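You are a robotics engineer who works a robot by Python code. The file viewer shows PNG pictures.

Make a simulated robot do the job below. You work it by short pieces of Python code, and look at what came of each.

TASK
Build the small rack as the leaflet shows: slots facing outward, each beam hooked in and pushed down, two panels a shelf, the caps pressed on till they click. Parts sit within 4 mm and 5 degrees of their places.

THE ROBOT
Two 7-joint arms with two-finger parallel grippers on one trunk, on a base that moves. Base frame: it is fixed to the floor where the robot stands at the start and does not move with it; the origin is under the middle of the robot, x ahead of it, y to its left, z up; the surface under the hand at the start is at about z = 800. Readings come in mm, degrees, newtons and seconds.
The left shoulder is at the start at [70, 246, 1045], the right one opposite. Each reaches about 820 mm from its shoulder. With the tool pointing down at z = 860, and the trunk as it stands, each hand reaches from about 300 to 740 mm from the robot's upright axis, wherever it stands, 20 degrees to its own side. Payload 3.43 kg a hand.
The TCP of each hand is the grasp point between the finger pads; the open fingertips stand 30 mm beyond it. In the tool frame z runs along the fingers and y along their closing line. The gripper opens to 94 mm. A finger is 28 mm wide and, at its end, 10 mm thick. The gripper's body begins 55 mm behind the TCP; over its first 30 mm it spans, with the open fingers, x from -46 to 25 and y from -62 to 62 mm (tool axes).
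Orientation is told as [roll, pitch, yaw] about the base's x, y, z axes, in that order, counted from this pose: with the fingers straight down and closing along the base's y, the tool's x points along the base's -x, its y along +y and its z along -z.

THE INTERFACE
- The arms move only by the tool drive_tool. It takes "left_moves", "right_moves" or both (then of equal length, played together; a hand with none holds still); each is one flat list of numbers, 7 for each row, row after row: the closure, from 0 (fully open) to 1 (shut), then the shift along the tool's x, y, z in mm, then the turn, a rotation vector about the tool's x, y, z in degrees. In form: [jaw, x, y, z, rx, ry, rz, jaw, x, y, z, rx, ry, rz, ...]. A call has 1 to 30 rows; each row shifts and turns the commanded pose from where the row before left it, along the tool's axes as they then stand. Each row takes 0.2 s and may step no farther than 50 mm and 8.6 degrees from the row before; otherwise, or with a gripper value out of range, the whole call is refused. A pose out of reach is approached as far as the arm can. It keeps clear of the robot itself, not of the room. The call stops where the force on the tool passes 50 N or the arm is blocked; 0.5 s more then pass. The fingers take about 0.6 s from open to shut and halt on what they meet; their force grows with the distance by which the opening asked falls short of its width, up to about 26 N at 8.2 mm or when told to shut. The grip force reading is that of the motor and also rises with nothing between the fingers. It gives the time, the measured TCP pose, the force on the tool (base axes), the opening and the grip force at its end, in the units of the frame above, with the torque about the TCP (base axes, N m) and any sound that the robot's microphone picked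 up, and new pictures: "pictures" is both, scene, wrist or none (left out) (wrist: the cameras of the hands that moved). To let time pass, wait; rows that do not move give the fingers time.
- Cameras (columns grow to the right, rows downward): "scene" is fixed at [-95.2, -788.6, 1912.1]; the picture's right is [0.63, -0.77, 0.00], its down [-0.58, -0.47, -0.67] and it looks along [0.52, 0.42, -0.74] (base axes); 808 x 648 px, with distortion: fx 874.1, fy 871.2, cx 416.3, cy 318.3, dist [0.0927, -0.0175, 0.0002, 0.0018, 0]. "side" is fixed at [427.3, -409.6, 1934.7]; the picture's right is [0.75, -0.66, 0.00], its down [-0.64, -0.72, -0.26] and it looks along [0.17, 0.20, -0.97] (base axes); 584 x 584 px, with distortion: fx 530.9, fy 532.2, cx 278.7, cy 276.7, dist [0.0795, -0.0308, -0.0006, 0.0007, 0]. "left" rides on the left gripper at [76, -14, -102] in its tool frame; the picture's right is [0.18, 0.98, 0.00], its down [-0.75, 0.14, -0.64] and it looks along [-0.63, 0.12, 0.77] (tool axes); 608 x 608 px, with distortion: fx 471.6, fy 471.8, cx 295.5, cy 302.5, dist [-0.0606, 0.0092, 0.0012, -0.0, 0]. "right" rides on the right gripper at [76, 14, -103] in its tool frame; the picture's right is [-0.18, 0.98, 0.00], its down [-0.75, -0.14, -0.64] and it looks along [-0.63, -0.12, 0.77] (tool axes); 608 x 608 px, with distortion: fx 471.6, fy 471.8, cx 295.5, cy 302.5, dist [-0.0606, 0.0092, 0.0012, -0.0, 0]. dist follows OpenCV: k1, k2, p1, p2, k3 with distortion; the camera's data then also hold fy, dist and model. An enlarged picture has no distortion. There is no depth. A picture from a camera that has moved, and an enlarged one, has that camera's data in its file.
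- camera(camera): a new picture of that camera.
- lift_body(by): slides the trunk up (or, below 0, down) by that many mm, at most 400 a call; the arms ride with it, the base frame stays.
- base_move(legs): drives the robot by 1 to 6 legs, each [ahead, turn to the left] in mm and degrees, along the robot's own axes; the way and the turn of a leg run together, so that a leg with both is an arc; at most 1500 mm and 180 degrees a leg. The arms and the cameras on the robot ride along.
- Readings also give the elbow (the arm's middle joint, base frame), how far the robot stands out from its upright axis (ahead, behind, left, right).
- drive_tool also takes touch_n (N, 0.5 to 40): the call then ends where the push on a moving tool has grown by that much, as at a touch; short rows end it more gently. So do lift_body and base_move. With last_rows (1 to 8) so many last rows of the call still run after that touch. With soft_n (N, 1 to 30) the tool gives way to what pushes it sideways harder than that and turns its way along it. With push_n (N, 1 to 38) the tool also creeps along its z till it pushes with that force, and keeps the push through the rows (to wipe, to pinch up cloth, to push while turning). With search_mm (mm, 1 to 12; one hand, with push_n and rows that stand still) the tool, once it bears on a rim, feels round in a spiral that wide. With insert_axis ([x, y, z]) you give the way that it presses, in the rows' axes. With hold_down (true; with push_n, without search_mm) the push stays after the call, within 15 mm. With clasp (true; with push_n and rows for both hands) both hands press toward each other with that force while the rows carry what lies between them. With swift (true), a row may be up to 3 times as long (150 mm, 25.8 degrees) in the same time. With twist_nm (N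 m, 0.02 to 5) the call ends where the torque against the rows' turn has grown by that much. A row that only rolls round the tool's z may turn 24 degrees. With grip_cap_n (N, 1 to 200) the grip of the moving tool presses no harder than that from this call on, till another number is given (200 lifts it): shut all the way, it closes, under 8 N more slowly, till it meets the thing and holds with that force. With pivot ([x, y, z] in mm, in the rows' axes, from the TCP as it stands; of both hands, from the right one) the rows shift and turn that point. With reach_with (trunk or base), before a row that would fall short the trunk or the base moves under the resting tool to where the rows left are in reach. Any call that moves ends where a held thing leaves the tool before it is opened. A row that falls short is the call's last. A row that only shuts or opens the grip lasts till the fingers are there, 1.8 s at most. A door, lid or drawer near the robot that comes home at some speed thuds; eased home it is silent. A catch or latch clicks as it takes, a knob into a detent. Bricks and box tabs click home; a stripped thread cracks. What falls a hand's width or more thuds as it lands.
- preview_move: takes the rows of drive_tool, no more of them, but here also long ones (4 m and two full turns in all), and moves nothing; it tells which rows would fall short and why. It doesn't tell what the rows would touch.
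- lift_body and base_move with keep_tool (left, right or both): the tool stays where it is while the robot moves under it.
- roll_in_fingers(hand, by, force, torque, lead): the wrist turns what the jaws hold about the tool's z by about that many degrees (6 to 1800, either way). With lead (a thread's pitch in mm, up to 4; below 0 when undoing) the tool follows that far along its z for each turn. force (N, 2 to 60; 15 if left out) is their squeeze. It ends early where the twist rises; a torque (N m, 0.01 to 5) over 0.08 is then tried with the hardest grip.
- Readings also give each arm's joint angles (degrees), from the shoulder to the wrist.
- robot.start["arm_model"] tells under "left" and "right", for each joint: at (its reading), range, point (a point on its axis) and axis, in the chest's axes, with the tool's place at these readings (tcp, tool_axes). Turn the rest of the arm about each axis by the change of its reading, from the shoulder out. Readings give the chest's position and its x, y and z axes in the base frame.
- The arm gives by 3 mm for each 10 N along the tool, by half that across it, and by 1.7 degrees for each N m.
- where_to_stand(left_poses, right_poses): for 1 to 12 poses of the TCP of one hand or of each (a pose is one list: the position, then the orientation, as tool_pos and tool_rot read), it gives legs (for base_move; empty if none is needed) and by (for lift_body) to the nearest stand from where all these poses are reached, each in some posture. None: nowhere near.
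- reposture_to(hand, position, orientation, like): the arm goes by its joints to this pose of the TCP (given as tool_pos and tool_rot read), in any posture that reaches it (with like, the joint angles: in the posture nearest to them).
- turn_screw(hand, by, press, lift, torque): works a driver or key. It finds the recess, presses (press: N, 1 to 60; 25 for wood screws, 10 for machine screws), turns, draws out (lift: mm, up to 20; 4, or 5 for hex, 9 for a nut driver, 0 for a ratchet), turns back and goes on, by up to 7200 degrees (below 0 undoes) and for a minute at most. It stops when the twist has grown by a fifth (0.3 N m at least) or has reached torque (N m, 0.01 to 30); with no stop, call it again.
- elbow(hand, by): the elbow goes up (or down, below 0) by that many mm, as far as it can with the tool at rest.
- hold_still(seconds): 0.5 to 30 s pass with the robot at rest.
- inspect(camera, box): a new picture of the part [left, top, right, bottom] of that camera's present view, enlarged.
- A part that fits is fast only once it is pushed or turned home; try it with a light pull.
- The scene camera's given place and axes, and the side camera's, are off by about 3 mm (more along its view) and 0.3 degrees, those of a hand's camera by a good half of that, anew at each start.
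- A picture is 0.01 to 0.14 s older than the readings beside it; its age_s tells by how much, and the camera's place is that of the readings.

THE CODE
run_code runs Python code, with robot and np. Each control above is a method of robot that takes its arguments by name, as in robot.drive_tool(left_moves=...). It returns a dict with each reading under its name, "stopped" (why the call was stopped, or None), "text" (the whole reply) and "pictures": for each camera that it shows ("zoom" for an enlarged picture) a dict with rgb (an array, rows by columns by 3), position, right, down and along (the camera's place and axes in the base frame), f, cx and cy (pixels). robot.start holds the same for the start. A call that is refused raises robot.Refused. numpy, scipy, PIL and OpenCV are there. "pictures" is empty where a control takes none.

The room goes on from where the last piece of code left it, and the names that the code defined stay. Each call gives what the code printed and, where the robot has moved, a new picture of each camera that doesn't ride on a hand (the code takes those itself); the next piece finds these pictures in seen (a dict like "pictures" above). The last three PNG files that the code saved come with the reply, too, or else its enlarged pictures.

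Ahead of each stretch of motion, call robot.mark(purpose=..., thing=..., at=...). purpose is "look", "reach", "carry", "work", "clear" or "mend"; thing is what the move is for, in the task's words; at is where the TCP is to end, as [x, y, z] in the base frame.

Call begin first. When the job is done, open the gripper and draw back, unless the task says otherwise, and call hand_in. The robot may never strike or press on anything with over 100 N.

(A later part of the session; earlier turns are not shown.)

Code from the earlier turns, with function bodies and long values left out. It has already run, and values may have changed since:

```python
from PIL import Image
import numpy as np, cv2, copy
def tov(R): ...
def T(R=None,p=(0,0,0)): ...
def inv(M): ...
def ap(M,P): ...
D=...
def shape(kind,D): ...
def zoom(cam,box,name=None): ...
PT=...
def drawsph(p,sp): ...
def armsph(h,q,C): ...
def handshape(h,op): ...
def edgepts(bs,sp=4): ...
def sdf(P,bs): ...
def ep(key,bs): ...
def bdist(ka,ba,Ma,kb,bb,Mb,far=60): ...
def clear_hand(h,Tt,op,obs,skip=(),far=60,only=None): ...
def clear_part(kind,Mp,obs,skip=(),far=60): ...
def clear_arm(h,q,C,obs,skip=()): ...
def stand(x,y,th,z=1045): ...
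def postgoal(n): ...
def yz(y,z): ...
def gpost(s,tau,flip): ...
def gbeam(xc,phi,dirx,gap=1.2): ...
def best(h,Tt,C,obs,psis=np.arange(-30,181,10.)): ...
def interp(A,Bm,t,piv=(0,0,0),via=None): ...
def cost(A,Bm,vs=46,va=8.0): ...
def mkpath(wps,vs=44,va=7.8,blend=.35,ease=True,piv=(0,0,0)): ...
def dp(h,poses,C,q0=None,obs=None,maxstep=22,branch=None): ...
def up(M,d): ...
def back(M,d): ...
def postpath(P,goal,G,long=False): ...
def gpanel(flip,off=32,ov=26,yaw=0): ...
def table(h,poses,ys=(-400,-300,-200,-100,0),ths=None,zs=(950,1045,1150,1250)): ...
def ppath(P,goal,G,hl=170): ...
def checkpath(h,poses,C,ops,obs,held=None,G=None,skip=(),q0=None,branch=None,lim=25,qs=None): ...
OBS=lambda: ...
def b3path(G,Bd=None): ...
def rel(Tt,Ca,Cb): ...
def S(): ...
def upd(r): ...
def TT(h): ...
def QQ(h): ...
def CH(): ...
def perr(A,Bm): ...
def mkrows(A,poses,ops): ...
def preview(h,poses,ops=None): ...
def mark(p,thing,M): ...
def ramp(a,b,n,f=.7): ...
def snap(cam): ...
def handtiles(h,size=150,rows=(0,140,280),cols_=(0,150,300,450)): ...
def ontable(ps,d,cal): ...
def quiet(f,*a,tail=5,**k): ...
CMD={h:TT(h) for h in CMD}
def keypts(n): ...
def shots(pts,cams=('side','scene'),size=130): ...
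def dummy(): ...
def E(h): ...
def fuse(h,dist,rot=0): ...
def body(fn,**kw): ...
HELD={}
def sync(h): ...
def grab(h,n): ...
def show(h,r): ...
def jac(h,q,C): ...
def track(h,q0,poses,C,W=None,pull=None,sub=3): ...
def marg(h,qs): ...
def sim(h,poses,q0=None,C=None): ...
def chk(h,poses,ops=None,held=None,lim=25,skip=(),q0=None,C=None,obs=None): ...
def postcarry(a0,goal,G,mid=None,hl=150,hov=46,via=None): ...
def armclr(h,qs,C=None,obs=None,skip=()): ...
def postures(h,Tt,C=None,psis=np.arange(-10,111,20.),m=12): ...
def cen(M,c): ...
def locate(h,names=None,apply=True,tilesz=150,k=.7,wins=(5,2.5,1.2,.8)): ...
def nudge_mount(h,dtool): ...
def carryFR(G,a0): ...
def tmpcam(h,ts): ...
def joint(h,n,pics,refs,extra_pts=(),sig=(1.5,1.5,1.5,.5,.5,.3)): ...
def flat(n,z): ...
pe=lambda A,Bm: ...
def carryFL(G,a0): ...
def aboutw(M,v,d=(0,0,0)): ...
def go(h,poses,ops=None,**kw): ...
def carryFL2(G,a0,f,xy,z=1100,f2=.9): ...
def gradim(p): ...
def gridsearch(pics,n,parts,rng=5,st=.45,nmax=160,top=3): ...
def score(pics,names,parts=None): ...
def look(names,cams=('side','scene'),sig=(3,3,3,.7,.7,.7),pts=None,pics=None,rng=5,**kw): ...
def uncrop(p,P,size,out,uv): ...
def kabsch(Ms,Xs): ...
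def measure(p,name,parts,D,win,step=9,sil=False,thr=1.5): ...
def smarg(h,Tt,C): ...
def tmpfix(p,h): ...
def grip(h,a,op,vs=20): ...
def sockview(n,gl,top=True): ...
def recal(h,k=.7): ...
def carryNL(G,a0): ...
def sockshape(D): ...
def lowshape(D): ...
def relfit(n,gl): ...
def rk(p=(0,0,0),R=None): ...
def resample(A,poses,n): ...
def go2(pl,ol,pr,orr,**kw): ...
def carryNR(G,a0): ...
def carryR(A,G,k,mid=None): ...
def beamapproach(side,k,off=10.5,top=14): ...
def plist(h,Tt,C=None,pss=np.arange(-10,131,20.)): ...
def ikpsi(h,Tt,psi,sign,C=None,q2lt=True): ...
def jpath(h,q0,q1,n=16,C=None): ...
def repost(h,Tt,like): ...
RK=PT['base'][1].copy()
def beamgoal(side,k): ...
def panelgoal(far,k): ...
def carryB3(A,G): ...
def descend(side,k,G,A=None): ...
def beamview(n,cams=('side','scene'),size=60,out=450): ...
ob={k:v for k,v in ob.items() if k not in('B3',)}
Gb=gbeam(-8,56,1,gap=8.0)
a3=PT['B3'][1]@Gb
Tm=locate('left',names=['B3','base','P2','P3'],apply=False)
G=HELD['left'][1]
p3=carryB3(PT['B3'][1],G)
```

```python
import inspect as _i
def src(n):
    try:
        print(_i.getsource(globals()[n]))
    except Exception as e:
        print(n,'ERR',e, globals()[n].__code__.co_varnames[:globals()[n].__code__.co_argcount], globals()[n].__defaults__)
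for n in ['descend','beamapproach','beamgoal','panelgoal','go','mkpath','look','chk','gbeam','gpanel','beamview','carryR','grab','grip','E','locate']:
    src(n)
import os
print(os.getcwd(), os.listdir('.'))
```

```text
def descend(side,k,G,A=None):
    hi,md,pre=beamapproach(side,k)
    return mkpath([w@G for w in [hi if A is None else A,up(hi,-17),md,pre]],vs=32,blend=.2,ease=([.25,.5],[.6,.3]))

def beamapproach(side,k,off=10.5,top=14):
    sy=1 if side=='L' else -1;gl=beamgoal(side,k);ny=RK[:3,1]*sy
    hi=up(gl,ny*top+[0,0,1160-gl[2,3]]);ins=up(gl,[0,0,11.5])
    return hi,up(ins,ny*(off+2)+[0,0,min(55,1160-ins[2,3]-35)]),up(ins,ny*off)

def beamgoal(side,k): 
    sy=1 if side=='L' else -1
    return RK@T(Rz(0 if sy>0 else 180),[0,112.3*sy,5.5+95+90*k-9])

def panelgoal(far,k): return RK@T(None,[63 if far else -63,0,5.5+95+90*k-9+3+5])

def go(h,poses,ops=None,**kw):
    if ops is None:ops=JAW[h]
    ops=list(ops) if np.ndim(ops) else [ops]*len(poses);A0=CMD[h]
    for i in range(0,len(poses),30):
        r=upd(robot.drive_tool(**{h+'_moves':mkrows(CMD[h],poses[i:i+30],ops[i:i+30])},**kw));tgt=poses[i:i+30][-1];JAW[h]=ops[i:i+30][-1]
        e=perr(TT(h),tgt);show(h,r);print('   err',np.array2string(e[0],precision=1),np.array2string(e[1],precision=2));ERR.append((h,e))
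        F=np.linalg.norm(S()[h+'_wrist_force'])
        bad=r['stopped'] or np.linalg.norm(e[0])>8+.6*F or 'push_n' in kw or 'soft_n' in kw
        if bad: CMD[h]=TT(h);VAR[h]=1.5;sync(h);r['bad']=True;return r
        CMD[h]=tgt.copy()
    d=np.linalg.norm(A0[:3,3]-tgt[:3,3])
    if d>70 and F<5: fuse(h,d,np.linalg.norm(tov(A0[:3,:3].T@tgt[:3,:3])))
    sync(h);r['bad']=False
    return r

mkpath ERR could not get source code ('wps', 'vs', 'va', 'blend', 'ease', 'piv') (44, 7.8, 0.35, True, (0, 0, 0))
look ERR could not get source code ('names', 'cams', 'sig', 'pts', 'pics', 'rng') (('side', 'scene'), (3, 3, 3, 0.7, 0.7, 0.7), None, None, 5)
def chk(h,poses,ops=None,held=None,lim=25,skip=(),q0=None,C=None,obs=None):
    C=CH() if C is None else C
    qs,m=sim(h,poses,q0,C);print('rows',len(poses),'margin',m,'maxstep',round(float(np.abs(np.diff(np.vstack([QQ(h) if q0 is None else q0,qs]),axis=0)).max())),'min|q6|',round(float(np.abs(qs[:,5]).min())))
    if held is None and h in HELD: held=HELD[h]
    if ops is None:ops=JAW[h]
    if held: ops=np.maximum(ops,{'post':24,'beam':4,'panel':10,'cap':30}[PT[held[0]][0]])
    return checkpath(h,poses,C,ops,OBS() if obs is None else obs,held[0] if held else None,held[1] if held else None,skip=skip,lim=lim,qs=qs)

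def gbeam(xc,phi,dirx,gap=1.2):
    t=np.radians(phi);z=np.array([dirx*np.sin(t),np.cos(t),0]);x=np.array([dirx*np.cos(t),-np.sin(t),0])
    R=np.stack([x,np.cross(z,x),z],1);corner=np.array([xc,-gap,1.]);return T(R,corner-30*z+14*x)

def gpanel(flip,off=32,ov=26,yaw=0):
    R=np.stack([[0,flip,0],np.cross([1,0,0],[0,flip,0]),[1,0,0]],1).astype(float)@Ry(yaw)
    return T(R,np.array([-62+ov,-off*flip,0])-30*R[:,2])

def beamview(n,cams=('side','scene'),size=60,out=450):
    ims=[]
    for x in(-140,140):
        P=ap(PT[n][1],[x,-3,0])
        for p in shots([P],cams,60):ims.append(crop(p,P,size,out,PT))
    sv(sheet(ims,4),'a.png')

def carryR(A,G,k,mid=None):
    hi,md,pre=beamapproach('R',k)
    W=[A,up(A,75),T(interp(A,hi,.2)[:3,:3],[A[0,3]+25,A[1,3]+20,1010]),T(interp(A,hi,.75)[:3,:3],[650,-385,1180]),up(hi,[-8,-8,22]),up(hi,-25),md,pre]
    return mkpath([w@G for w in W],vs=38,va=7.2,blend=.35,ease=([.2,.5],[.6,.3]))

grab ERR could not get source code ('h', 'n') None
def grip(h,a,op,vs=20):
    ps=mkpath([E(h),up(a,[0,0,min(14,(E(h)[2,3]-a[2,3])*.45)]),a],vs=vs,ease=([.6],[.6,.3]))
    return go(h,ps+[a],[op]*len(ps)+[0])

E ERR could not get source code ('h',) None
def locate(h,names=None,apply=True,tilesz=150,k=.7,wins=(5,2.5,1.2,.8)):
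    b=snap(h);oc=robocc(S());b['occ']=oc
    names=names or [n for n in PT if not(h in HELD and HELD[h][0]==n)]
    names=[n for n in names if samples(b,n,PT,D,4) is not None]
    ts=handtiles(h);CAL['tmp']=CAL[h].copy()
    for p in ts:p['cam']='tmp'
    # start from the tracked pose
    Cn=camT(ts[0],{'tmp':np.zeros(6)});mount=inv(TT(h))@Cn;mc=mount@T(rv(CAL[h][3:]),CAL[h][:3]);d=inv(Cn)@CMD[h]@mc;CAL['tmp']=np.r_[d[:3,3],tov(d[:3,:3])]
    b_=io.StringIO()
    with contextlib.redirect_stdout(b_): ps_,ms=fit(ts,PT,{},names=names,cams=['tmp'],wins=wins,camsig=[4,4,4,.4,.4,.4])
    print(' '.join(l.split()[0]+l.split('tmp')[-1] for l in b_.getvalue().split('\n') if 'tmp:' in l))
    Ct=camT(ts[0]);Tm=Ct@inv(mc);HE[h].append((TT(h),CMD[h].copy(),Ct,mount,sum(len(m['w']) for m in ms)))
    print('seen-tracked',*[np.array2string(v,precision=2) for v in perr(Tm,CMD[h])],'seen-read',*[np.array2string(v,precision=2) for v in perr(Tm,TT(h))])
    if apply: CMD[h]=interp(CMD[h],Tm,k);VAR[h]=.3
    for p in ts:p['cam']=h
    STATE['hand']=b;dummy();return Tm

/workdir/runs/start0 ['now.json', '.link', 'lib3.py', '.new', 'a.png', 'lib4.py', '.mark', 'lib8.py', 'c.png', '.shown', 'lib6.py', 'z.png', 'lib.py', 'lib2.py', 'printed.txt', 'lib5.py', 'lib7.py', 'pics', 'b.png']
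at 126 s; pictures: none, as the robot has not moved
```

View /workdir/runs/start0/lib.py

```text
     1	
     2	import numpy as np, cv2, copy
     3	from scipy.spatial.transform import Rotation as Ro
     4	from scipy.optimize import least_squares
     5	from scipy.ndimage import map_coordinates, gaussian_filter1d
     6	def rv(v): return Ro.from_rotvec(np.radians(np.array(v,float))).as_matrix()
     7	def tov(R): return np.degrees(Ro.from_matrix(R).as_rotvec())
     8	def Rx(a): return rv([a,0,0])
     9	def Ry(a): return rv([0,a,0])
    10	def Rz(a): return rv([0,0,a])
    11	def T(R=None,p=(0,0,0)):
    12	    M=np.eye(4)
    13	    if R is not None: M[:3,:3]=R
    14	    M[:3,3]=p; return M
    15	def inv(M):
    16	    N=np.eye(4);N[:3,:3]=M[:3,:3].T;N[:3,3]=-M[:3,:3].T@M[:3,3];return N
    17	def ap(M,P): return np.array(P,float)@M[:3,:3].T+M[:3,3]
    18	R0=np.diag([-1.,1,-1])
    19	def rpy2R(r): return Ro.from_euler('xyz',r,degrees=True).as_matrix()@R0
    20	def R2rpy(R): return Ro.from_matrix(R@R0.T).as_euler('xyz',degrees=True)
    21	def unit(v): v=np.array(v,float); return v/np.linalg.norm(v)
    22	CAL={k:np.zeros(6) for k in ['scene','side','left','right']}
    23	def camT(p,cal=None):
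    24	    cal=CAL if cal is None else cal
    25	    R=np.stack([p['right'],p['down'],p['along']],1); U,_,Vt=np.linalg.svd(R); R=U@Vt
    26	    c=cal[p['cam']]
    27	    return T(R,p['position'])@T(rv(c[3:]),c[:3])
    28	def cproj(p,P,cal=None,M=None):
    29	    if M is None: M=camT(p,cal)
    30	    d=(np.atleast_2d(P)-M[:3,3])@M[:3,:3]
    31	    z=np.maximum(d[:,2],1e-3);a=d[:,0]/z;b=d[:,1]/z
    32	    if p.get('dist') is not None:
    33	        k1,k2,p1,p2,k3=p['dist']; r2=np.minimum(a*a+b*b,2.); rad=1+k1*r2+k2*r2*r2
    34	        a,b=a*rad+2*p1*a*b+p2*(r2+2*a*a), b*rad+p1*(r2+2*b*b)+2*p2*a*b
    35	    return np.stack([p['f']*a+p['cx']+p.get('off',0),p.get('fy',p['f'])*b+p['cy']+p.get('off',0)],1)
    36	def corr(p):
    37	    M=camT(p); q=dict(p); q['position']=M[:3,3];q['right']=M[:3,0];q['down']=M[:3,1];q['along']=M[:3,2]; return q
    38	D=dict(pw=24.,pd=24.,pL=310.,pt=2.5,s0=95.,sp=90.,sl=20.,sw=8.,
    39	 bL=304.,bh=26.,bt=3.,ll=252.,lw=20.,lt=4.,lz=0.,hx=140.,hw=4.,hs=3.5,ht=3.,h1=7.,h0=1.,h2=-8.,
    40	 aL=222.,aw=124.,at=10., cw=31.,ch=16.,
    41	 BL=327.,BW=248.,Bt=4.,sa=140.,sb=101.,so=33.,si=25.,sh=40.)
    42	def B(x0,x1,y0,y1,z0,z1,kind='box'): return (np.array([x0,y0,z0],float),np.array([x1,y1,z1],float),kind)
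    43	def shape(kind,D):
    44	    d=D
    45	    if kind=='post':
    46	        w=d['pw']/2;e=d['pd']/2;t=d['pt'];L=d['pL']
    47	        bs=[B(-w,-w+t,-e,e,0,L),B(w-t,w,-e,e,0,L),B(-w+t,w-t,e-t,e,0,L)]
    48	        for i in range(3):
    49	            z=d['s0']+i*d['sp']; bs.append(B(-d['sw']/2,d['sw']/2,e+.01,e+.02,z-d['sl']/2,z+d['sl']/2,'mark'))
    50	        return bs
    51	    if kind=='beam':
    52	        bs=[B(-d['bL']/2,d['bL']/2,0,d['bt'],-d['bh']/2,d['bh']/2),B(-d['ll']/2,d['ll']/2,-d['lw'],0,d['lz']-d['lt']/2,d['lz']+d['lt']/2)]
    53	        for s in (-1,1):
    54	            x=s*d['hx'];w=d['hw']/2
    55	            bs+=[B(x-w,x+w,-d['hs'],0,d['h0'],d['h1']),B(x-w,x+w,-d['hs']-d['ht'],-d['hs'],d['h2'],d['h1'])]
    56	        return bs
    57	    if kind=='panel': return [B(-d['aw']/2,d['aw']/2,-d['aL']/2,d['aL']/2,-d['at']/2,d['at']/2)]
    58	    if kind=='cap': return [B(-d['cw']/2,d['cw']/2,-d['cw']/2,d['cw']/2,0,d['ch'])]
    59	    if kind=='base':
    60	        bs=[B(-d['BL']/2,d['BL']/2,-d['BW']/2,d['BW']/2,0,d['Bt'])]
    61	        o=d['so']/2;i=d['si']/2;z0=d['Bt'];z1=z0+d['sh']
    62	        for x in (-d['sa'],d['sa']):
    63	            for y in (-d['sb'],d['sb']):
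    64	                bs+=[B(x-o,x+o,y-o,y-i,z0,z1),B(x-o,x+o,y+i,y+o,z0,z1),B(x-o,x-i,y-i,y+i,z0,z1),B(x+i,x+o,y-i,y+i,z0,z1)]
    65	        return bs
    66	    return kind(D) if callable(kind) else SH[kind]
    67	SH={}
    68	EDG=[(ax,s1,s2) for ax in range(3) for s1 in (0,1) for s2 in (0,1)]
    69	def occl(o,P,parts,D,eps=.4):
    70	    m=np.zeros(len(P),bool)
    71	    for n,(kind,M) in parts.items():
    72	        Mi=inv(M);ol=ap(Mi,o);Pl=ap(Mi,P);d=Pl-ol;Ln=np.linalg.norm(d,axis=1);d=d/Ln[:,None];d[np.abs(d)<1e-9]=1e-9
    73	        for lo,hi,k in shape(kind,D):
    74	            if k!='box':continue
    75	            t0=(lo+.03-ol)/d;t1=(hi-.03-ol)/d
    76	            tn=np.minimum(t0,t1).max(1);tf=np.maximum(t0,t1).min(1)
    77	            m|=(tn<tf)&(tn<Ln-eps)&(tn>0)
    78	    return m
    79	def samples(p,name,parts,D,step=9,occ=None,sil=False):
    80	    kind,M=parts[name];C=camT(p);o=C[:3,3];ol=ap(inv(M),o);h,w=p['rgb'].shape[:2];out=[]
    81	    bs=shape(kind,D)
    82	    for bi,(lo,hi,k) in enumerate(bs):
    83	        for ax,s1,s2 in EDG:
    84	            a1,a2=(ax+1)%3,(ax+2)%3
    85	            f1=ol[a1]>hi[a1] if s1 else ol[a1]<lo[a1]; f2=ol[a2]>hi[a2] if s2 else ol[a2]<lo[a2]
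    86	            if not(f1 or f2):continue
    87	            if k=='mark' and (ax==1 or (s1 if a1==1 else s2)==0): continue
    88	            if sil and f1 and f2 and k=='box': continue
    89	            u0=np.zeros(3);u0[a1]=s1;u0[a2]=s2;u1=u0.copy();u1[ax]=1
    90	            e=ap(M,[lo+u0*(hi-lo),lo+u1*(hi-lo)])
    91	            dist=max(np.linalg.norm(e.mean(0)-o),60);n=int(min(400,(hi-lo)[ax]*p['f']/dist/step))
    92	            if n<1: n=1
    93	            ts=(np.arange(n)+.5)/n
    94	            ts=ts[(ts*(hi-lo)[ax]>1)&((1-ts)*(hi-lo)[ax]>1)]
    95	            for t in ts:
    96	                u=u0.copy();u[ax]=t;out.append((bi,ax,*u,1. if (f1!=f2 or k=='mark') else .5))
    97	    if not out: return None
    98	    out=np.array(out);P=spts(out,kind,M,D);uv=cproj(p,P,M=C);zc=(P-o)@C[:3,2]
    99	    m=(uv[:,0]>6)&(uv[:,0]<w-7)&(uv[:,1]>6)&(uv[:,1]<h-7)&(zc>20)
   100	    out=out[m];P=P[m]
   101	    if len(P)==0:return None
   102	    allp=dict(parts); allp.update(p.get('occ',{}))
   103	    if occ: allp.update(occ)
   104	    m=~occl(o,P,allp,D);out=out[m];P=P[m]
   105	    if len(P)==0:return None
   106	    uv=cproj(p,P,M=C);tg=cproj(p,P+M[:3,:3].T[out[:,1].astype(int)]*.5,M=C)-uv
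   107	    ln=np.linalg.norm(tg,axis=1);sc=p['f']/((P-o)@C[:3,2]);m=ln>.1*sc
   108	    if not m.any(): return None
   109	    return out[m],uv[m],tg[m]/ln[m,None],sc[m]
   110	def spts(S,kind,M,D):
   111	    bs=shape(kind,D);lo=np.array([b[0] for b in bs]);hi=np.array([b[1] for b in bs]);bi=S[:,0].astype(int)
   112	    return ap(M,lo[bi]+S[:,2:5]*(hi[bi]-lo[bi]))
   113	def measure(p,name,parts,D,win,step=9,sil=False,thr=1.5):
   114	    s=samples(p,name,parts,D,step,sil=sil)
   115	    if s is None:return None
   116	    S,uv,tg,sc=s;nr=np.stack([-tg[:,1],tg[:,0]],1)
   117	    if 'g' not in p: p['g']=(np.sqrt(p['rgb'].astype(np.float32)/255)*255).astype(np.float16)
   118	    g=p['g'].astype(np.float32)
   119	    wp=np.maximum(win*sc,2.0);W=int(min(60,np.ceil(wp.max())+3));ks=np.arange(-W,W+.01,.5);ts=np.arange(-4,4.1,2)
   120	    X=uv[:,None,None,:]+nr[:,None,None,:]*ks[None,:,None,None]+tg[:,None,None,:]*ts[None,None,:,None]
   121	    X=X.astype(np.float32).reshape(len(uv),-1,2)
   122	    pr=np.concatenate([cv2.remap(g,X[i:i+20000,:,0],X[i:i+20000,:,1],cv2.INTER_LINEAR,borderMode=cv2.BORDER_REPLICATE) for i in range(0,len(X),20000)]).reshape(len(uv),len(ks),len(ts),3).mean(2)
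   123	    G=np.sqrt((gaussian_filter1d(pr,1.6,axis=1,order=1)**2).mean(2))*2
   124	    pk=np.zeros_like(G,bool);pk[:,1:-1]=(G[:,1:-1]>=G[:,2:])&(G[:,1:-1]>G[:,:-2])
   125	    score=np.sqrt(G)*pk*np.exp(-.5*(ks[None]/wp[:,None]*1.3)**2)*(np.abs(ks[None])<=wp[:,None])
   126	    j=np.clip(score.argmax(1),1,len(ks)-2);i=np.arange(len(j));ok=(score[i,j]>0)&(G[i,j]>thr)
   127	    den=G[i,j-1]-2*G[i,j]+G[i,j+1];off=np.clip(.5*(G[i,j-1]-G[i,j+1])/np.where(np.abs(den)<1e-6,1,den),-1,1)
   128	    k=ks[j]+off*.5
   129	    if not ok.any():return None
   130	    return dict(p=p,name=name,S=S[ok],uv=(uv+nr*k[:,None])[ok],n=nr[ok],sc=sc[ok],w=(S[:,5]*np.minimum(1,G[i,j]/5))[ok],frac=ok.mean())
   131	def fit(pics,parts,free,dims=(),cams=(),wins=(3,1.5,.8),step=9,names=None,extra=None,sil=False,verbose=True,commit=True,camsig=None,groups=None):
   132	    """free: name -> 6 prior sigmas (world shift xyz, world rot xyz about part origin; 0 = fixed)"""
   133	    names=names or list(free); P0={n:parts[n][1].copy() for n in parts}
   134	    idx=[];sig=[];x0=[]
   135	    for n,s in free.items():
   136	        for i in range(6):
   137	            if s[i]>0: idx.append(('p',n,i));sig.append(s[i]);x0.append(0.)
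   138	    for k in dims: idx.append(('d',k,0));sig.append(3.);x0.append(D[k])
   139	    for c in cams:
   140	        s=camsig or ([3,3,5,.3,.3,.3] if c in('scene','side') else [1.7,1.7,2.5,.17,.17,.17])
   141	        for i in range(6): idx.append(('c',c,i));sig.append(s[i]);x0.append(0.)
   142	    x0=np.array(x0);sig=np.array(sig,float);x=x0.copy()
   143	    for j,(t,n,i) in enumerate(idx):
   144	        if t=='c':x[j]=CAL[n][i]
   145	    def unpack(x):
   146	        d=dict(D);cal={k:v.copy() for k,v in CAL.items()};dl={n:np.zeros(6) for n in free}
   147	        for v,(t,n,i) in zip(x,idx):
   148	            if t=='p':dl[n][i]=v
   149	            elif t=='d':d[n]=v
   150	            else:cal[n][i]=v
   151	        ps=dict(parts)
   152	        for n in free:
   153	            Dm=T(None,P0[n][:3,3]+dl[n][:3])@T(rv(dl[n][3:]))@T(None,-P0[n][:3,3])
   154	            for m in [n]+list((groups or {}).get(n,[])): ps[m]=(parts[m][0],Dm@P0[m])
   155	        return ps,d,cal
   156	    cal0={k:v.copy() for k,v in CAL.items()}
   157	    for win in wins:
   158	        ps,d,cal=unpack(x);CAL.update(cal)
   159	        ms=[m for p in pics for n in names if (n in p['only'] if 'only' in p else True) for m in [measure(p,n,ps,d,win,step,sil)] if m is not None]
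   160	        def res(x,raw=False,only=None):
   161	            ps,d,cal=unpack(x);r=[];Cs={}
   162	            for m in (ms if only is None else only):
   163	                k=id(m['p'])
   164	                if k not in Cs:Cs[k]=camT(m['p'],cal)
   165	                uv=cproj(m['p'],spts(m['S'],*ps[m['name']],d),M=Cs[k]);r.append(((uv-m['uv'])*m['n']).sum(1)/m['sc'])
   166	            if raw:return r
   167	            return np.concatenate(r) if r else np.zeros(0)
   168	        if not ms: print('no edges'); return parts,None
   169	        Wt=np.concatenate([m['w'] for m in ms]);offs=np.cumsum([0]+[len(m['w']) for m in ms])
   170	        for it in range(4):
   171	            r=res(x)
   172	            if it%2==0:
   173	                J=np.zeros((len(r),len(x)))
   174	                for j,(t,n,i) in enumerate(idx):
   175	                    sel=[q for q,m in enumerate(ms) if t=='d' or (t=='p' and (m['name']==n or m['name'] in (groups or {}).get(n,[]))) or (t=='c' and m['p']['cam']==n)]
   176	                    if not sel: continue
   177	                    xx=x.copy();xx[j]+=1e-3;rr=res(xx,True,[ms[q] for q in sel])
   178	                    for q,v in zip(sel,rr):J[offs[q]:offs[q+1],j]=(v-r[offs[q]:offs[q+1]])/1e-3
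   179	            w=Wt/(1+(r/(win*.3))**2)/1.0**2
   180	            A=J.T@(J*w[:,None])+np.diag(1/sig**2);b=J.T@(w*r)+(x-x0)/sig**2
   181	            if extra:
   182	                e=extra(*unpack(x));Je=np.stack([(extra(*unpack(x+np.eye(len(x))[j]*1e-3))-e)/1e-3 for j in range(len(x))],1);A+=Je.T@Je;b+=Je.T@e
   183	            x=x-np.linalg.solve(A,b)
   184	    ps,d,cal=unpack(x);CAL.update(cal);sd=np.sqrt(np.diag(np.linalg.inv(A)));rr=res(x,True)
   185	    if verbose:
   186	        for n in names:
   187	            s=''
   188	            for c in CAL:
   189	                v=[r for r,m in zip(rr,ms) if m['name']==n and m['p']['cam']==c]
   190	                if v: v=np.concatenate(v);s+=' %s:%d/%.2f'%(c,len(v),np.median(np.abs(v)))
   191	            dl=[round(x[j],2) for j,(t,m,i) in enumerate(idx) if t=='p' and m==n];sdd=[round(sd[j],2) for j,(t,m,i) in enumerate(idx) if t=='p' and m==n]
   192	            print(n,np.round(ps[n][1][:3,3],1),'moved',np.array2string(np.array(dl),precision=2),'sd',np.array2string(np.array(sdd),precision=2),s)
   193	        if dims:print({k:round(float(d[k]),2) for k in dims})
   194	        for c in cams:print(c,np.array2string(cal[c],precision=2))
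   195	    if commit: parts.update(ps);D.update(d)
   196	    else: CAL.update(cal0)
   197	    return ps,ms
   198	def overlay(p,parts,names=None,ms=None,step=4,scale=1):
   199	    im=np.ascontiguousarray(p['rgb']).copy()
   200	    im=(255*(im/255.)**.7).astype(np.uint8)
   201	    if scale!=1: im=cv2.resize(im,None,fx=scale,fy=scale,interpolation=cv2.INTER_CUBIC)
   202	    for n in names or parts:
   203	        s=samples(p,n,parts,D,step)
   204	        if s is None:continue
   205	        for u in (s[1]+.5)*scale-.5: im[int(round(u[1])),int(round(u[0]))]=(255,255,0)
   206	    return im
   207	
```

View /workdir/runs/start0/lib5.py

```text
     1	
     2	def interp(A,Bm,t,piv=(0,0,0),via=None):
     3	    v=tov(A[:3,:3].T@Bm[:3,:3])
     4	    if via=='long': v=v*(1-360/np.linalg.norm(v))
     5	    R=A[:3,:3]@rv(v*t);c=ap(A,piv)*(1-t)+ap(Bm,piv)*t;return T(R,c-R@np.array(piv,float))
     6	def cost(A,Bm,vs=46,va=8.0): return max(np.linalg.norm(A[:3,3]-Bm[:3,3])/vs,np.linalg.norm(tov(A[:3,:3].T@Bm[:3,:3]))/va)
     7	def mkpath(wps,vs=44,va=7.8,blend=.35,ease=True,piv=(0,0,0)):
     8	    """waypoints -> row poses (start left out); corners are rounded, ends eased"""
     9	    bl=blend if isinstance(blend,(list,tuple)) else [blend]*len(wps)
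    10	    n=len(wps)-1;cs=[max(cost(wps[i],wps[i+1],vs,va),1e-6) for i in range(n)];dense=[wps[0]]
    11	    cut=[0]+[min(bl[i-1]*min(cs[i-1],cs[i])*1.4,.49*cs[i-1] if i>1 else .7*cs[i-1],.49*cs[i] if i<n-1 else .7*cs[i]) for i in range(1,n)]+[0]
    12	    for i in range(n):
    13	        a=cut[i]/cs[i];b=1-cut[i+1]/cs[i]
    14	        for t in np.linspace(a,b,max(2,int(cs[i]*(b-a)*4)+2))[1:]:dense.append(interp(wps[i],wps[i+1],t,piv))
    15	        if i<n-1 and cut[i+1]>0:
    16	            P0=interp(wps[i],wps[i+1],b,piv);P2=interp(wps[i+1],wps[i+2],cut[i+1]/cs[i+1],piv)
    17	            for t in np.linspace(0,1,max(4,int(cut[i+1]*8)))[1:]:dense.append(interp(interp(P0,wps[i+1],t,piv),interp(wps[i+1],P2,t,piv),t,piv))
    18	    s=np.cumsum([0]+[cost(dense[i],dense[i+1],vs,va) for i in range(len(dense)-1)]);tot=s[-1]
    19	    if ease is True: ease=([.5],[.6,.3])
    20	    e0,e1=ease if ease else([],[])
    21	    m=max(0,int(np.ceil(tot-sum(e0)-sum(e1))));st=np.array(list(e0)+[1.]*m+list(e1));st=np.cumsum(st)/st.sum()*tot
    22	    out=[]
    23	    for x in st:
    24	        i=min(np.searchsorted(s,x,side='right')-1,len(dense)-2);out.append(interp(dense[i],dense[i+1],float(np.clip((x-s[i])/max(s[i+1]-s[i],1e-9),0,1))))
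    25	    out[-1]=wps[-1].copy();return out
    26	PS=np.arange(-20,181,8.)
    27	def dp(h,poses,C,q0=None,obs=None,maxstep=22,branch=None):
    28	    Cs=C if isinstance(C,list) else [C]*len(poses)
    29	    prevQ=None;val=None;hist=[]
    30	    if q0 is not None:prevQ=np.array([q0],float);val=np.array([40.])
    31	    for k,(Tt,C) in enumerate(zip(poses,Cs)):
    32	        r=ikall(h,Tt,C,PS)
    33	        if r is None:return -99,k,None
    34	        Q,mg,El=r;W=ap(Tt,[0,0,-190]);el=ap(inv(C),El)
    35	        mg=mg.copy();mg[(np.abs(el[:,1])<200)&(el[:,0]<200)]=-50
    36	        mg[(El[:,2]<1000)&(El[:,0]>300)]=-40
    37	        if branch is not None and k==0: mg[:,[b for b in range(4) if b not in branch]]=-99
    38	        Q=Q.reshape(-1,7);mg=mg.ravel();ids=np.where(mg>-3)[0]
    39	        if len(ids)==0:return -50,k,None
    40	        Q=Q[ids];mg=mg[ids]
    41	        if prevQ is None:v=np.minimum(mg,40);bk=None
    42	        else:
    43	            d=np.abs(Q[:,None]-prevQ[None]).max(-1);c=np.where(d<=maxstep,np.minimum(val[None],mg[:,None])-d*1e-3,-99);bk=c.argmax(1);v=c.max(1)
    44	            if v.max()<-50:return -20,k,None
    45	        hist.append((Q,bk,ids));prevQ,val=Q,v
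    46	    j=int(val.argmax());sc=val[j];qs=[]
    47	    for Q,bk,ids in hist[::-1]:
    48	        qs.append(Q[j])
    49	        if bk is not None:j=bk[j]
    50	    return round(float(sc),1),None,np.array(qs[::-1])
    51	def up(M,d): return T(None,d if np.ndim(d) else [0,0,d])@M
    52	def back(M,d): return M@T(None,[0,0,-d])
    53	
```

```python
import types
fs=[(n,f) for n,f in globals().items() if isinstance(f,types.FunctionType)]
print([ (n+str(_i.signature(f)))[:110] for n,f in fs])
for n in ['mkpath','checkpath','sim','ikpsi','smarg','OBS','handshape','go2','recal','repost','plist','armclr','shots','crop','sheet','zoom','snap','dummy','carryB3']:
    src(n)
for n in PT: print(n,PT[n][0],np.round(PT[n][1][:3,3],1),np.round(tov(PT[n][1][:3,:3]),1))
print(D)
```

```text
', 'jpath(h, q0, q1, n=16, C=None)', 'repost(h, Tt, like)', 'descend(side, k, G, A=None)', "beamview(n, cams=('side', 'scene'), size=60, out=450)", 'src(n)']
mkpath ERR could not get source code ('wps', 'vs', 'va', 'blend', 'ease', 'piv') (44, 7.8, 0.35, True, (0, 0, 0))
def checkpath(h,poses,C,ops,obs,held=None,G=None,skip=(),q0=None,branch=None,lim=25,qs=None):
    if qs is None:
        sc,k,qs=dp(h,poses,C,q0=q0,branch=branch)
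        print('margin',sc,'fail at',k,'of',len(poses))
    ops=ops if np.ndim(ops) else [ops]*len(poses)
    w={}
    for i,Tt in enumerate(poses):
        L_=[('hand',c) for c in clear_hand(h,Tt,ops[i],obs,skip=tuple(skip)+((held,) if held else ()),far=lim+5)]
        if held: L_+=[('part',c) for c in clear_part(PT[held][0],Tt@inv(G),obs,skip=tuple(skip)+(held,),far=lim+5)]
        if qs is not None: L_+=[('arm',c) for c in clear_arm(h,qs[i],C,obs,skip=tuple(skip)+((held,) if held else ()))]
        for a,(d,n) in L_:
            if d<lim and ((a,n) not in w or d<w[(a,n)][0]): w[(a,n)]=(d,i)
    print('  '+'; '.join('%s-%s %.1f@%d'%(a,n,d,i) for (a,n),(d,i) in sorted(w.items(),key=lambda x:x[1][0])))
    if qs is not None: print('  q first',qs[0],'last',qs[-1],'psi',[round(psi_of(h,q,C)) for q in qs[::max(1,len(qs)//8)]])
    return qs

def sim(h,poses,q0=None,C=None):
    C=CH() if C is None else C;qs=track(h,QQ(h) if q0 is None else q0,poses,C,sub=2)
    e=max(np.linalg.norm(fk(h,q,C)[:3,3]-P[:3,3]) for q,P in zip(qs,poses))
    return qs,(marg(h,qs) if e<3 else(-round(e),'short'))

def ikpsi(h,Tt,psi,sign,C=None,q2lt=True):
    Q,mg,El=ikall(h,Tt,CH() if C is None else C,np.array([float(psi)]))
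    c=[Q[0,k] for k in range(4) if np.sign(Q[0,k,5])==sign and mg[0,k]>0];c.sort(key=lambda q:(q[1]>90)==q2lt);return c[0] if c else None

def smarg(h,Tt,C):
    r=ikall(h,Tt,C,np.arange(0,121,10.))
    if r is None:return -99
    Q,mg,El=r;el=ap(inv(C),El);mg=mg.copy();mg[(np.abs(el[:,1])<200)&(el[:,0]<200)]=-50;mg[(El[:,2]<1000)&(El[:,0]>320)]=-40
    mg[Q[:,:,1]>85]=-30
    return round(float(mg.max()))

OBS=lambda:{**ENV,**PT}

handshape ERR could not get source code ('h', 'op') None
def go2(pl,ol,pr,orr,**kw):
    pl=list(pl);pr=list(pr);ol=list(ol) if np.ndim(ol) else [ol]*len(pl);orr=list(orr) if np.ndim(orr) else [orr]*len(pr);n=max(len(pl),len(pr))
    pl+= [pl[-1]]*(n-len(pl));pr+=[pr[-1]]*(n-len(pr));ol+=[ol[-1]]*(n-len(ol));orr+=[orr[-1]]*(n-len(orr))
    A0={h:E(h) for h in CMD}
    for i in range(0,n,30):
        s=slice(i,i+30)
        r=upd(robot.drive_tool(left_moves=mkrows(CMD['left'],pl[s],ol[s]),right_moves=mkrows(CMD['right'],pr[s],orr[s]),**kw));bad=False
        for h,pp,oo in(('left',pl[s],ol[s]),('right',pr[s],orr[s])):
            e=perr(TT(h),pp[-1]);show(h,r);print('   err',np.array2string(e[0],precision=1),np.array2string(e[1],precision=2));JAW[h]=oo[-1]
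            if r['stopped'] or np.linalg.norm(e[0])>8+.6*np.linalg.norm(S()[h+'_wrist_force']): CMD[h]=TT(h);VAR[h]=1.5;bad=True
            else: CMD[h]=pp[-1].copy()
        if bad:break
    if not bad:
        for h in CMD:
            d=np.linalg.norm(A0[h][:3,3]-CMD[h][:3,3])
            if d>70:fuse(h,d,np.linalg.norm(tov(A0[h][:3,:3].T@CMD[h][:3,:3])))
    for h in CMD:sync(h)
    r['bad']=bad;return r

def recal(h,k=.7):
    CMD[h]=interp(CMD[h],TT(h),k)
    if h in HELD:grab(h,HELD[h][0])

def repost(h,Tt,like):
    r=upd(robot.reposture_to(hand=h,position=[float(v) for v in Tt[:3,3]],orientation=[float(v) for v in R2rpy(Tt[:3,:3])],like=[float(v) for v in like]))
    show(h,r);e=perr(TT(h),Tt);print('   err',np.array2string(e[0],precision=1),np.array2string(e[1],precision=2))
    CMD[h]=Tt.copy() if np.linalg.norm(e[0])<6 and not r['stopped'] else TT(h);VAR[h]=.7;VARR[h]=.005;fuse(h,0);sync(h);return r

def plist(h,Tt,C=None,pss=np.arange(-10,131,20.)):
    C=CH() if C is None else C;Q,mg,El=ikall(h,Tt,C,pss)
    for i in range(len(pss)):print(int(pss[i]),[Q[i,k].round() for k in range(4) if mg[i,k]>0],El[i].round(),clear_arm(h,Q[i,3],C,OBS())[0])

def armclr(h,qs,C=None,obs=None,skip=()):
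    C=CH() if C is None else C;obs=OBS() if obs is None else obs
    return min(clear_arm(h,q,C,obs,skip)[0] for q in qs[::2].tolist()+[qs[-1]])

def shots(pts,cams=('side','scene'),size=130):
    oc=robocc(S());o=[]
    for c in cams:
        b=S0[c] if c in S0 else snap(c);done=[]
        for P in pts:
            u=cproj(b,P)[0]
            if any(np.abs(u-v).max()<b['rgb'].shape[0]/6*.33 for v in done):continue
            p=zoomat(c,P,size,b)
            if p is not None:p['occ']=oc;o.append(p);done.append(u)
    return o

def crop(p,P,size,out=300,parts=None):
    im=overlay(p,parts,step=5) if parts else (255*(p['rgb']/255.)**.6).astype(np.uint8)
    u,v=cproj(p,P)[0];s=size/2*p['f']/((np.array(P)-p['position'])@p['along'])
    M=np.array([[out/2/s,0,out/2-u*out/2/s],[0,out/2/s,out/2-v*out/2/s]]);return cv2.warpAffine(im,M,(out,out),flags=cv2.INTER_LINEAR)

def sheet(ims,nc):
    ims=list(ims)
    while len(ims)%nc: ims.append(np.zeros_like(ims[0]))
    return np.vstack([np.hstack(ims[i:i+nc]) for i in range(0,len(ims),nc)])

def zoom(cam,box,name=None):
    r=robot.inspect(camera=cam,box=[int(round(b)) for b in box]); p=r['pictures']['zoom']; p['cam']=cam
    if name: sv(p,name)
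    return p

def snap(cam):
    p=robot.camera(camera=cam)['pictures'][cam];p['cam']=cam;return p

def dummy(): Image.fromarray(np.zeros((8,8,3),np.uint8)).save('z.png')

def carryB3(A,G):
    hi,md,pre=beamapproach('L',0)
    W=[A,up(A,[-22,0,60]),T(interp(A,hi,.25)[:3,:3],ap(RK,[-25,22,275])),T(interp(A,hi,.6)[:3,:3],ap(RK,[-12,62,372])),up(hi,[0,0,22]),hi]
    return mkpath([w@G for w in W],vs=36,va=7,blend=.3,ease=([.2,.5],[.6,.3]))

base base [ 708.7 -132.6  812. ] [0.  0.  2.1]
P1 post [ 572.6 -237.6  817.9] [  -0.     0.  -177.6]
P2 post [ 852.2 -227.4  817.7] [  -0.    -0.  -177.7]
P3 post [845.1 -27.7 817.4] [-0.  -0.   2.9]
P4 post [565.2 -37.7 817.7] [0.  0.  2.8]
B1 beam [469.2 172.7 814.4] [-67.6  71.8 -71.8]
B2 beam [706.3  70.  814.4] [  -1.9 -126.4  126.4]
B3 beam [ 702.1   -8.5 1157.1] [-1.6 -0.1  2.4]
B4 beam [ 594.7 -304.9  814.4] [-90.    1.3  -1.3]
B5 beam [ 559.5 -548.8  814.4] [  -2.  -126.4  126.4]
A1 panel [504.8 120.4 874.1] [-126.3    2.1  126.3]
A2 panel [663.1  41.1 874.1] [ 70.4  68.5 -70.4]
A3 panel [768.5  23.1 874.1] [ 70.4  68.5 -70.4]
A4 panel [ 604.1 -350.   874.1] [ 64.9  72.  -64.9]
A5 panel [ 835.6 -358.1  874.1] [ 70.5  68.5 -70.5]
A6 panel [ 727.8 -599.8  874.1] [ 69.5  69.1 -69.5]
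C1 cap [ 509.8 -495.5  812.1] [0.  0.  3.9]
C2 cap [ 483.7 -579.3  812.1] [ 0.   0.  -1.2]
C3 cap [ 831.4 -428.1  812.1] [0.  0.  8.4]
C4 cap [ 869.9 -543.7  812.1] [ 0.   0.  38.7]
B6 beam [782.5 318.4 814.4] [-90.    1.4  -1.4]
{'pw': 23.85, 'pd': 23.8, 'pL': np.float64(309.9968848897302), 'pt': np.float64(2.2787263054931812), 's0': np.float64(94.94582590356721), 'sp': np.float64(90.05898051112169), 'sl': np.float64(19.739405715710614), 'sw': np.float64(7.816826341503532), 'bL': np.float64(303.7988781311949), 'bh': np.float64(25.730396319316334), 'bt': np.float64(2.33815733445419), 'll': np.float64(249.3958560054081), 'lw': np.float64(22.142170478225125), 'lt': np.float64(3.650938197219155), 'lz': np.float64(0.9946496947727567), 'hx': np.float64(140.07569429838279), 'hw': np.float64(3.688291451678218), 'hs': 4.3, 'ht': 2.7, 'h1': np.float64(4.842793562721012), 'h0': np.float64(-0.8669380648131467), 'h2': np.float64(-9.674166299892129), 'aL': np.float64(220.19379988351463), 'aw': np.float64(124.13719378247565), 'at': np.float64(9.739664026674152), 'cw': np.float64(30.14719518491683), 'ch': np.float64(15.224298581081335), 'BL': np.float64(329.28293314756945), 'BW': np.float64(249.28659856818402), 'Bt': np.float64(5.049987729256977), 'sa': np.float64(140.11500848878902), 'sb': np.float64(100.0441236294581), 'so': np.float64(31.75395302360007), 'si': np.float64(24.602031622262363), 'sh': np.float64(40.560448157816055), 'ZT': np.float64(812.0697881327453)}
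at 126 s; pictures: none, as the robot has not moved
```

```python
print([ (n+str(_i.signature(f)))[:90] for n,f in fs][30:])
a=snap('scene');b=snap('side')
Image.fromarray(a['rgb']).save('a.png');Image.fromarray(b['rgb']).save('b.png');c=snap('left');Image.fromarray(c['rgb']).save('c.png')
print(S())
```

```text
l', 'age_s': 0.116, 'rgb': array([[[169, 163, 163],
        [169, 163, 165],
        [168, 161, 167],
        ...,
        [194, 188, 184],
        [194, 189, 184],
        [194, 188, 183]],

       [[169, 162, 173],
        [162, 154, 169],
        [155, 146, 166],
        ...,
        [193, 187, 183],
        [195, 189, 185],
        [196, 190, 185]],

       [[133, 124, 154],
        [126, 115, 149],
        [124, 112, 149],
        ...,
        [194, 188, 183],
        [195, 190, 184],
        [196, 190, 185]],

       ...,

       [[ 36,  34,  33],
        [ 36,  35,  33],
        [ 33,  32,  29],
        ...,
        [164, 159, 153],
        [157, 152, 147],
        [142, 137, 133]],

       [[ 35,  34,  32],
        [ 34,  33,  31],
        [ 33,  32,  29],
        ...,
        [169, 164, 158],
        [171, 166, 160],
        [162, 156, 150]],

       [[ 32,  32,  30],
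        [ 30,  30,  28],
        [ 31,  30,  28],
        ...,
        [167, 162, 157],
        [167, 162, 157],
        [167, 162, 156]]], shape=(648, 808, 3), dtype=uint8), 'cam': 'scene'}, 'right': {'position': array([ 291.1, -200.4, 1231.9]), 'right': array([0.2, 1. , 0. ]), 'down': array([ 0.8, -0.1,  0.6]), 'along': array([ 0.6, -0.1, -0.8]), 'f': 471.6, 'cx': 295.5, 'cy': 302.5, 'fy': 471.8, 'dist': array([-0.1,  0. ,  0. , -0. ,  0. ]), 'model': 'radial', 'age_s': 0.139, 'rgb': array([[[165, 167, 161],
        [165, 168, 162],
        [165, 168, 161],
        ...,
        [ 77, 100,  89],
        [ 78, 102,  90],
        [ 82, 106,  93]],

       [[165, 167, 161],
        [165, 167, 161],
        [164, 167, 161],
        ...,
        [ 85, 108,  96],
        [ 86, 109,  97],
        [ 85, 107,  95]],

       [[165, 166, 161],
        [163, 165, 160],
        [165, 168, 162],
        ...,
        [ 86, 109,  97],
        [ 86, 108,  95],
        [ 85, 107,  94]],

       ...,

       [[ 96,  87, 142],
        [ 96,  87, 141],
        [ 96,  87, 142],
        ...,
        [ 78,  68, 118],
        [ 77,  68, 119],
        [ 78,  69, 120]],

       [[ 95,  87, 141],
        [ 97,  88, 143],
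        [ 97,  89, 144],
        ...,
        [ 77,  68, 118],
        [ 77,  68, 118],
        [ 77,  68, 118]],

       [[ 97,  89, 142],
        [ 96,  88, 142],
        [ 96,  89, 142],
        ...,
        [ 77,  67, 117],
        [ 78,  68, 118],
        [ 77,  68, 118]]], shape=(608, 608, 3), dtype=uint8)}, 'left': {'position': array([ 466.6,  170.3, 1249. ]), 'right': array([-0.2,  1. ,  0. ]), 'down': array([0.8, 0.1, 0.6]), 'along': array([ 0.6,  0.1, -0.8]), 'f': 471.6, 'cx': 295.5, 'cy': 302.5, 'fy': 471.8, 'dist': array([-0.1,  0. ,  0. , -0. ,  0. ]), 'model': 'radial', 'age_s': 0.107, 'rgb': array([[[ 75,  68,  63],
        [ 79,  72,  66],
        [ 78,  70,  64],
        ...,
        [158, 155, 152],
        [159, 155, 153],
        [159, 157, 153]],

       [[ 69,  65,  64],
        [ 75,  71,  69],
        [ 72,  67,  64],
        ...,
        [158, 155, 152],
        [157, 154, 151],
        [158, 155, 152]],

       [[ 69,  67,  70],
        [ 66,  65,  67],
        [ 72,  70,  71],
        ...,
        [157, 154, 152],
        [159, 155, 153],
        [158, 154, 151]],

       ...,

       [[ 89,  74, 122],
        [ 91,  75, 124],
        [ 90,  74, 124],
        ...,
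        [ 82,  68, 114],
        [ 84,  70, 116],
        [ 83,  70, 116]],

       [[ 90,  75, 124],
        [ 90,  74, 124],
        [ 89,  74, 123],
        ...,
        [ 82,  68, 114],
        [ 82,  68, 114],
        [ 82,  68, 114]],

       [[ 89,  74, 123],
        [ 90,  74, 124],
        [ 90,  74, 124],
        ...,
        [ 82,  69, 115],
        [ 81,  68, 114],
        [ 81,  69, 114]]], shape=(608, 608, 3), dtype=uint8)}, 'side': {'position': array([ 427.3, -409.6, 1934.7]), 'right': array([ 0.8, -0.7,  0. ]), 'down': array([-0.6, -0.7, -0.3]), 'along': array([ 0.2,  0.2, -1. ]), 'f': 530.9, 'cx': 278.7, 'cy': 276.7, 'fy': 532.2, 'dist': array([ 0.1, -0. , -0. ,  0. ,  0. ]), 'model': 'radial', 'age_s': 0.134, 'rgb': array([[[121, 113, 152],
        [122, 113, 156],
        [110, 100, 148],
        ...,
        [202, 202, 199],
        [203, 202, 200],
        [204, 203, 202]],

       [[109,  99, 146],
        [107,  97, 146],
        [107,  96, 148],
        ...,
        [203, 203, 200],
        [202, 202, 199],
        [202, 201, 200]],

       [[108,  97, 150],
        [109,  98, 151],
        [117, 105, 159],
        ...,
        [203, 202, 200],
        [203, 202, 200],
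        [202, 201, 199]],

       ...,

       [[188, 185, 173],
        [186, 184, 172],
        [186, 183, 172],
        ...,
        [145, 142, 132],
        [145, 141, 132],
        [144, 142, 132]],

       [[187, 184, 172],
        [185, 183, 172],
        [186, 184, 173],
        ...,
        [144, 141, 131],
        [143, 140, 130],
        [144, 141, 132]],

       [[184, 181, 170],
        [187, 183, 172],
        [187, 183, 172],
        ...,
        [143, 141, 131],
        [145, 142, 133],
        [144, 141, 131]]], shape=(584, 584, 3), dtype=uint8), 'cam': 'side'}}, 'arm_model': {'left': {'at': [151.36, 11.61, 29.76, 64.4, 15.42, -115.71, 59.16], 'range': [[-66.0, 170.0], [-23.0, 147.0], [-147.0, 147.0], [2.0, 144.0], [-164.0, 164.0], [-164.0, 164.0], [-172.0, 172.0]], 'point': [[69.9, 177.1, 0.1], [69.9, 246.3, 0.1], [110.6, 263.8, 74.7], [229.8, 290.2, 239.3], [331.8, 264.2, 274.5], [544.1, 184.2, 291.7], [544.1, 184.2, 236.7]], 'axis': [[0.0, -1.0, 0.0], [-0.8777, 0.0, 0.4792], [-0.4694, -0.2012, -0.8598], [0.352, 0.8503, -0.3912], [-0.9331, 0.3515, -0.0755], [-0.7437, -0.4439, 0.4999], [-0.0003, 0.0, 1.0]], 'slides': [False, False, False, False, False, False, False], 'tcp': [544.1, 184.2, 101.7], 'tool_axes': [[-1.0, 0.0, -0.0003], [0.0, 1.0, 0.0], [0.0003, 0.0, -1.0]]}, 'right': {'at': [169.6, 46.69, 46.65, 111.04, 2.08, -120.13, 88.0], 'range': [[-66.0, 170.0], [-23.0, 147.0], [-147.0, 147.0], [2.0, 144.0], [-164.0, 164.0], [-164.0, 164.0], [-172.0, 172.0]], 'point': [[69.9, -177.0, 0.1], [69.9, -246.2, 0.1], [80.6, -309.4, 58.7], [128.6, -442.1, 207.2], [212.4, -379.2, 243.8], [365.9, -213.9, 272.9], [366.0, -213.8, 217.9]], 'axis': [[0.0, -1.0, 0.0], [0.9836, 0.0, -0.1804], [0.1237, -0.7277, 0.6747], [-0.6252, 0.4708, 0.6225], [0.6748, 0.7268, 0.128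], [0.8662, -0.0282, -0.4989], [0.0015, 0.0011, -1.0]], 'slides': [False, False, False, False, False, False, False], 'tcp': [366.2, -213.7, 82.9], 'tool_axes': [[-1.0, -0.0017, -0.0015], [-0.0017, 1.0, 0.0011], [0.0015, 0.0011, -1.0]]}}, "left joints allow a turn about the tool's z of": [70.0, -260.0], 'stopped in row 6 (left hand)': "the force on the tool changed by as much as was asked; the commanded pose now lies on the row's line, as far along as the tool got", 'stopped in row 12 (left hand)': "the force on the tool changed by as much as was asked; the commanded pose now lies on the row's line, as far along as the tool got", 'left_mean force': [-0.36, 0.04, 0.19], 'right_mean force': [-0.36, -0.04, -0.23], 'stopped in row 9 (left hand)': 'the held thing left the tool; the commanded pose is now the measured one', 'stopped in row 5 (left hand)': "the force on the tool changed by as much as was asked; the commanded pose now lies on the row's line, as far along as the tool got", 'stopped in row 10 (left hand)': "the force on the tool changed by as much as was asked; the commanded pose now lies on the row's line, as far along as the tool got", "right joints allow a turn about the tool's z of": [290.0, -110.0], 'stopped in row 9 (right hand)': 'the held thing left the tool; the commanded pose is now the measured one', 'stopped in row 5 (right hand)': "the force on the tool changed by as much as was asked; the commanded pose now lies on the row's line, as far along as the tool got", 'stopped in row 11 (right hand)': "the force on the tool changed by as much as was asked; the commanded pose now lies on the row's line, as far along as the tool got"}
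at 126 s; pictures: a.png, b.png, c.png
```

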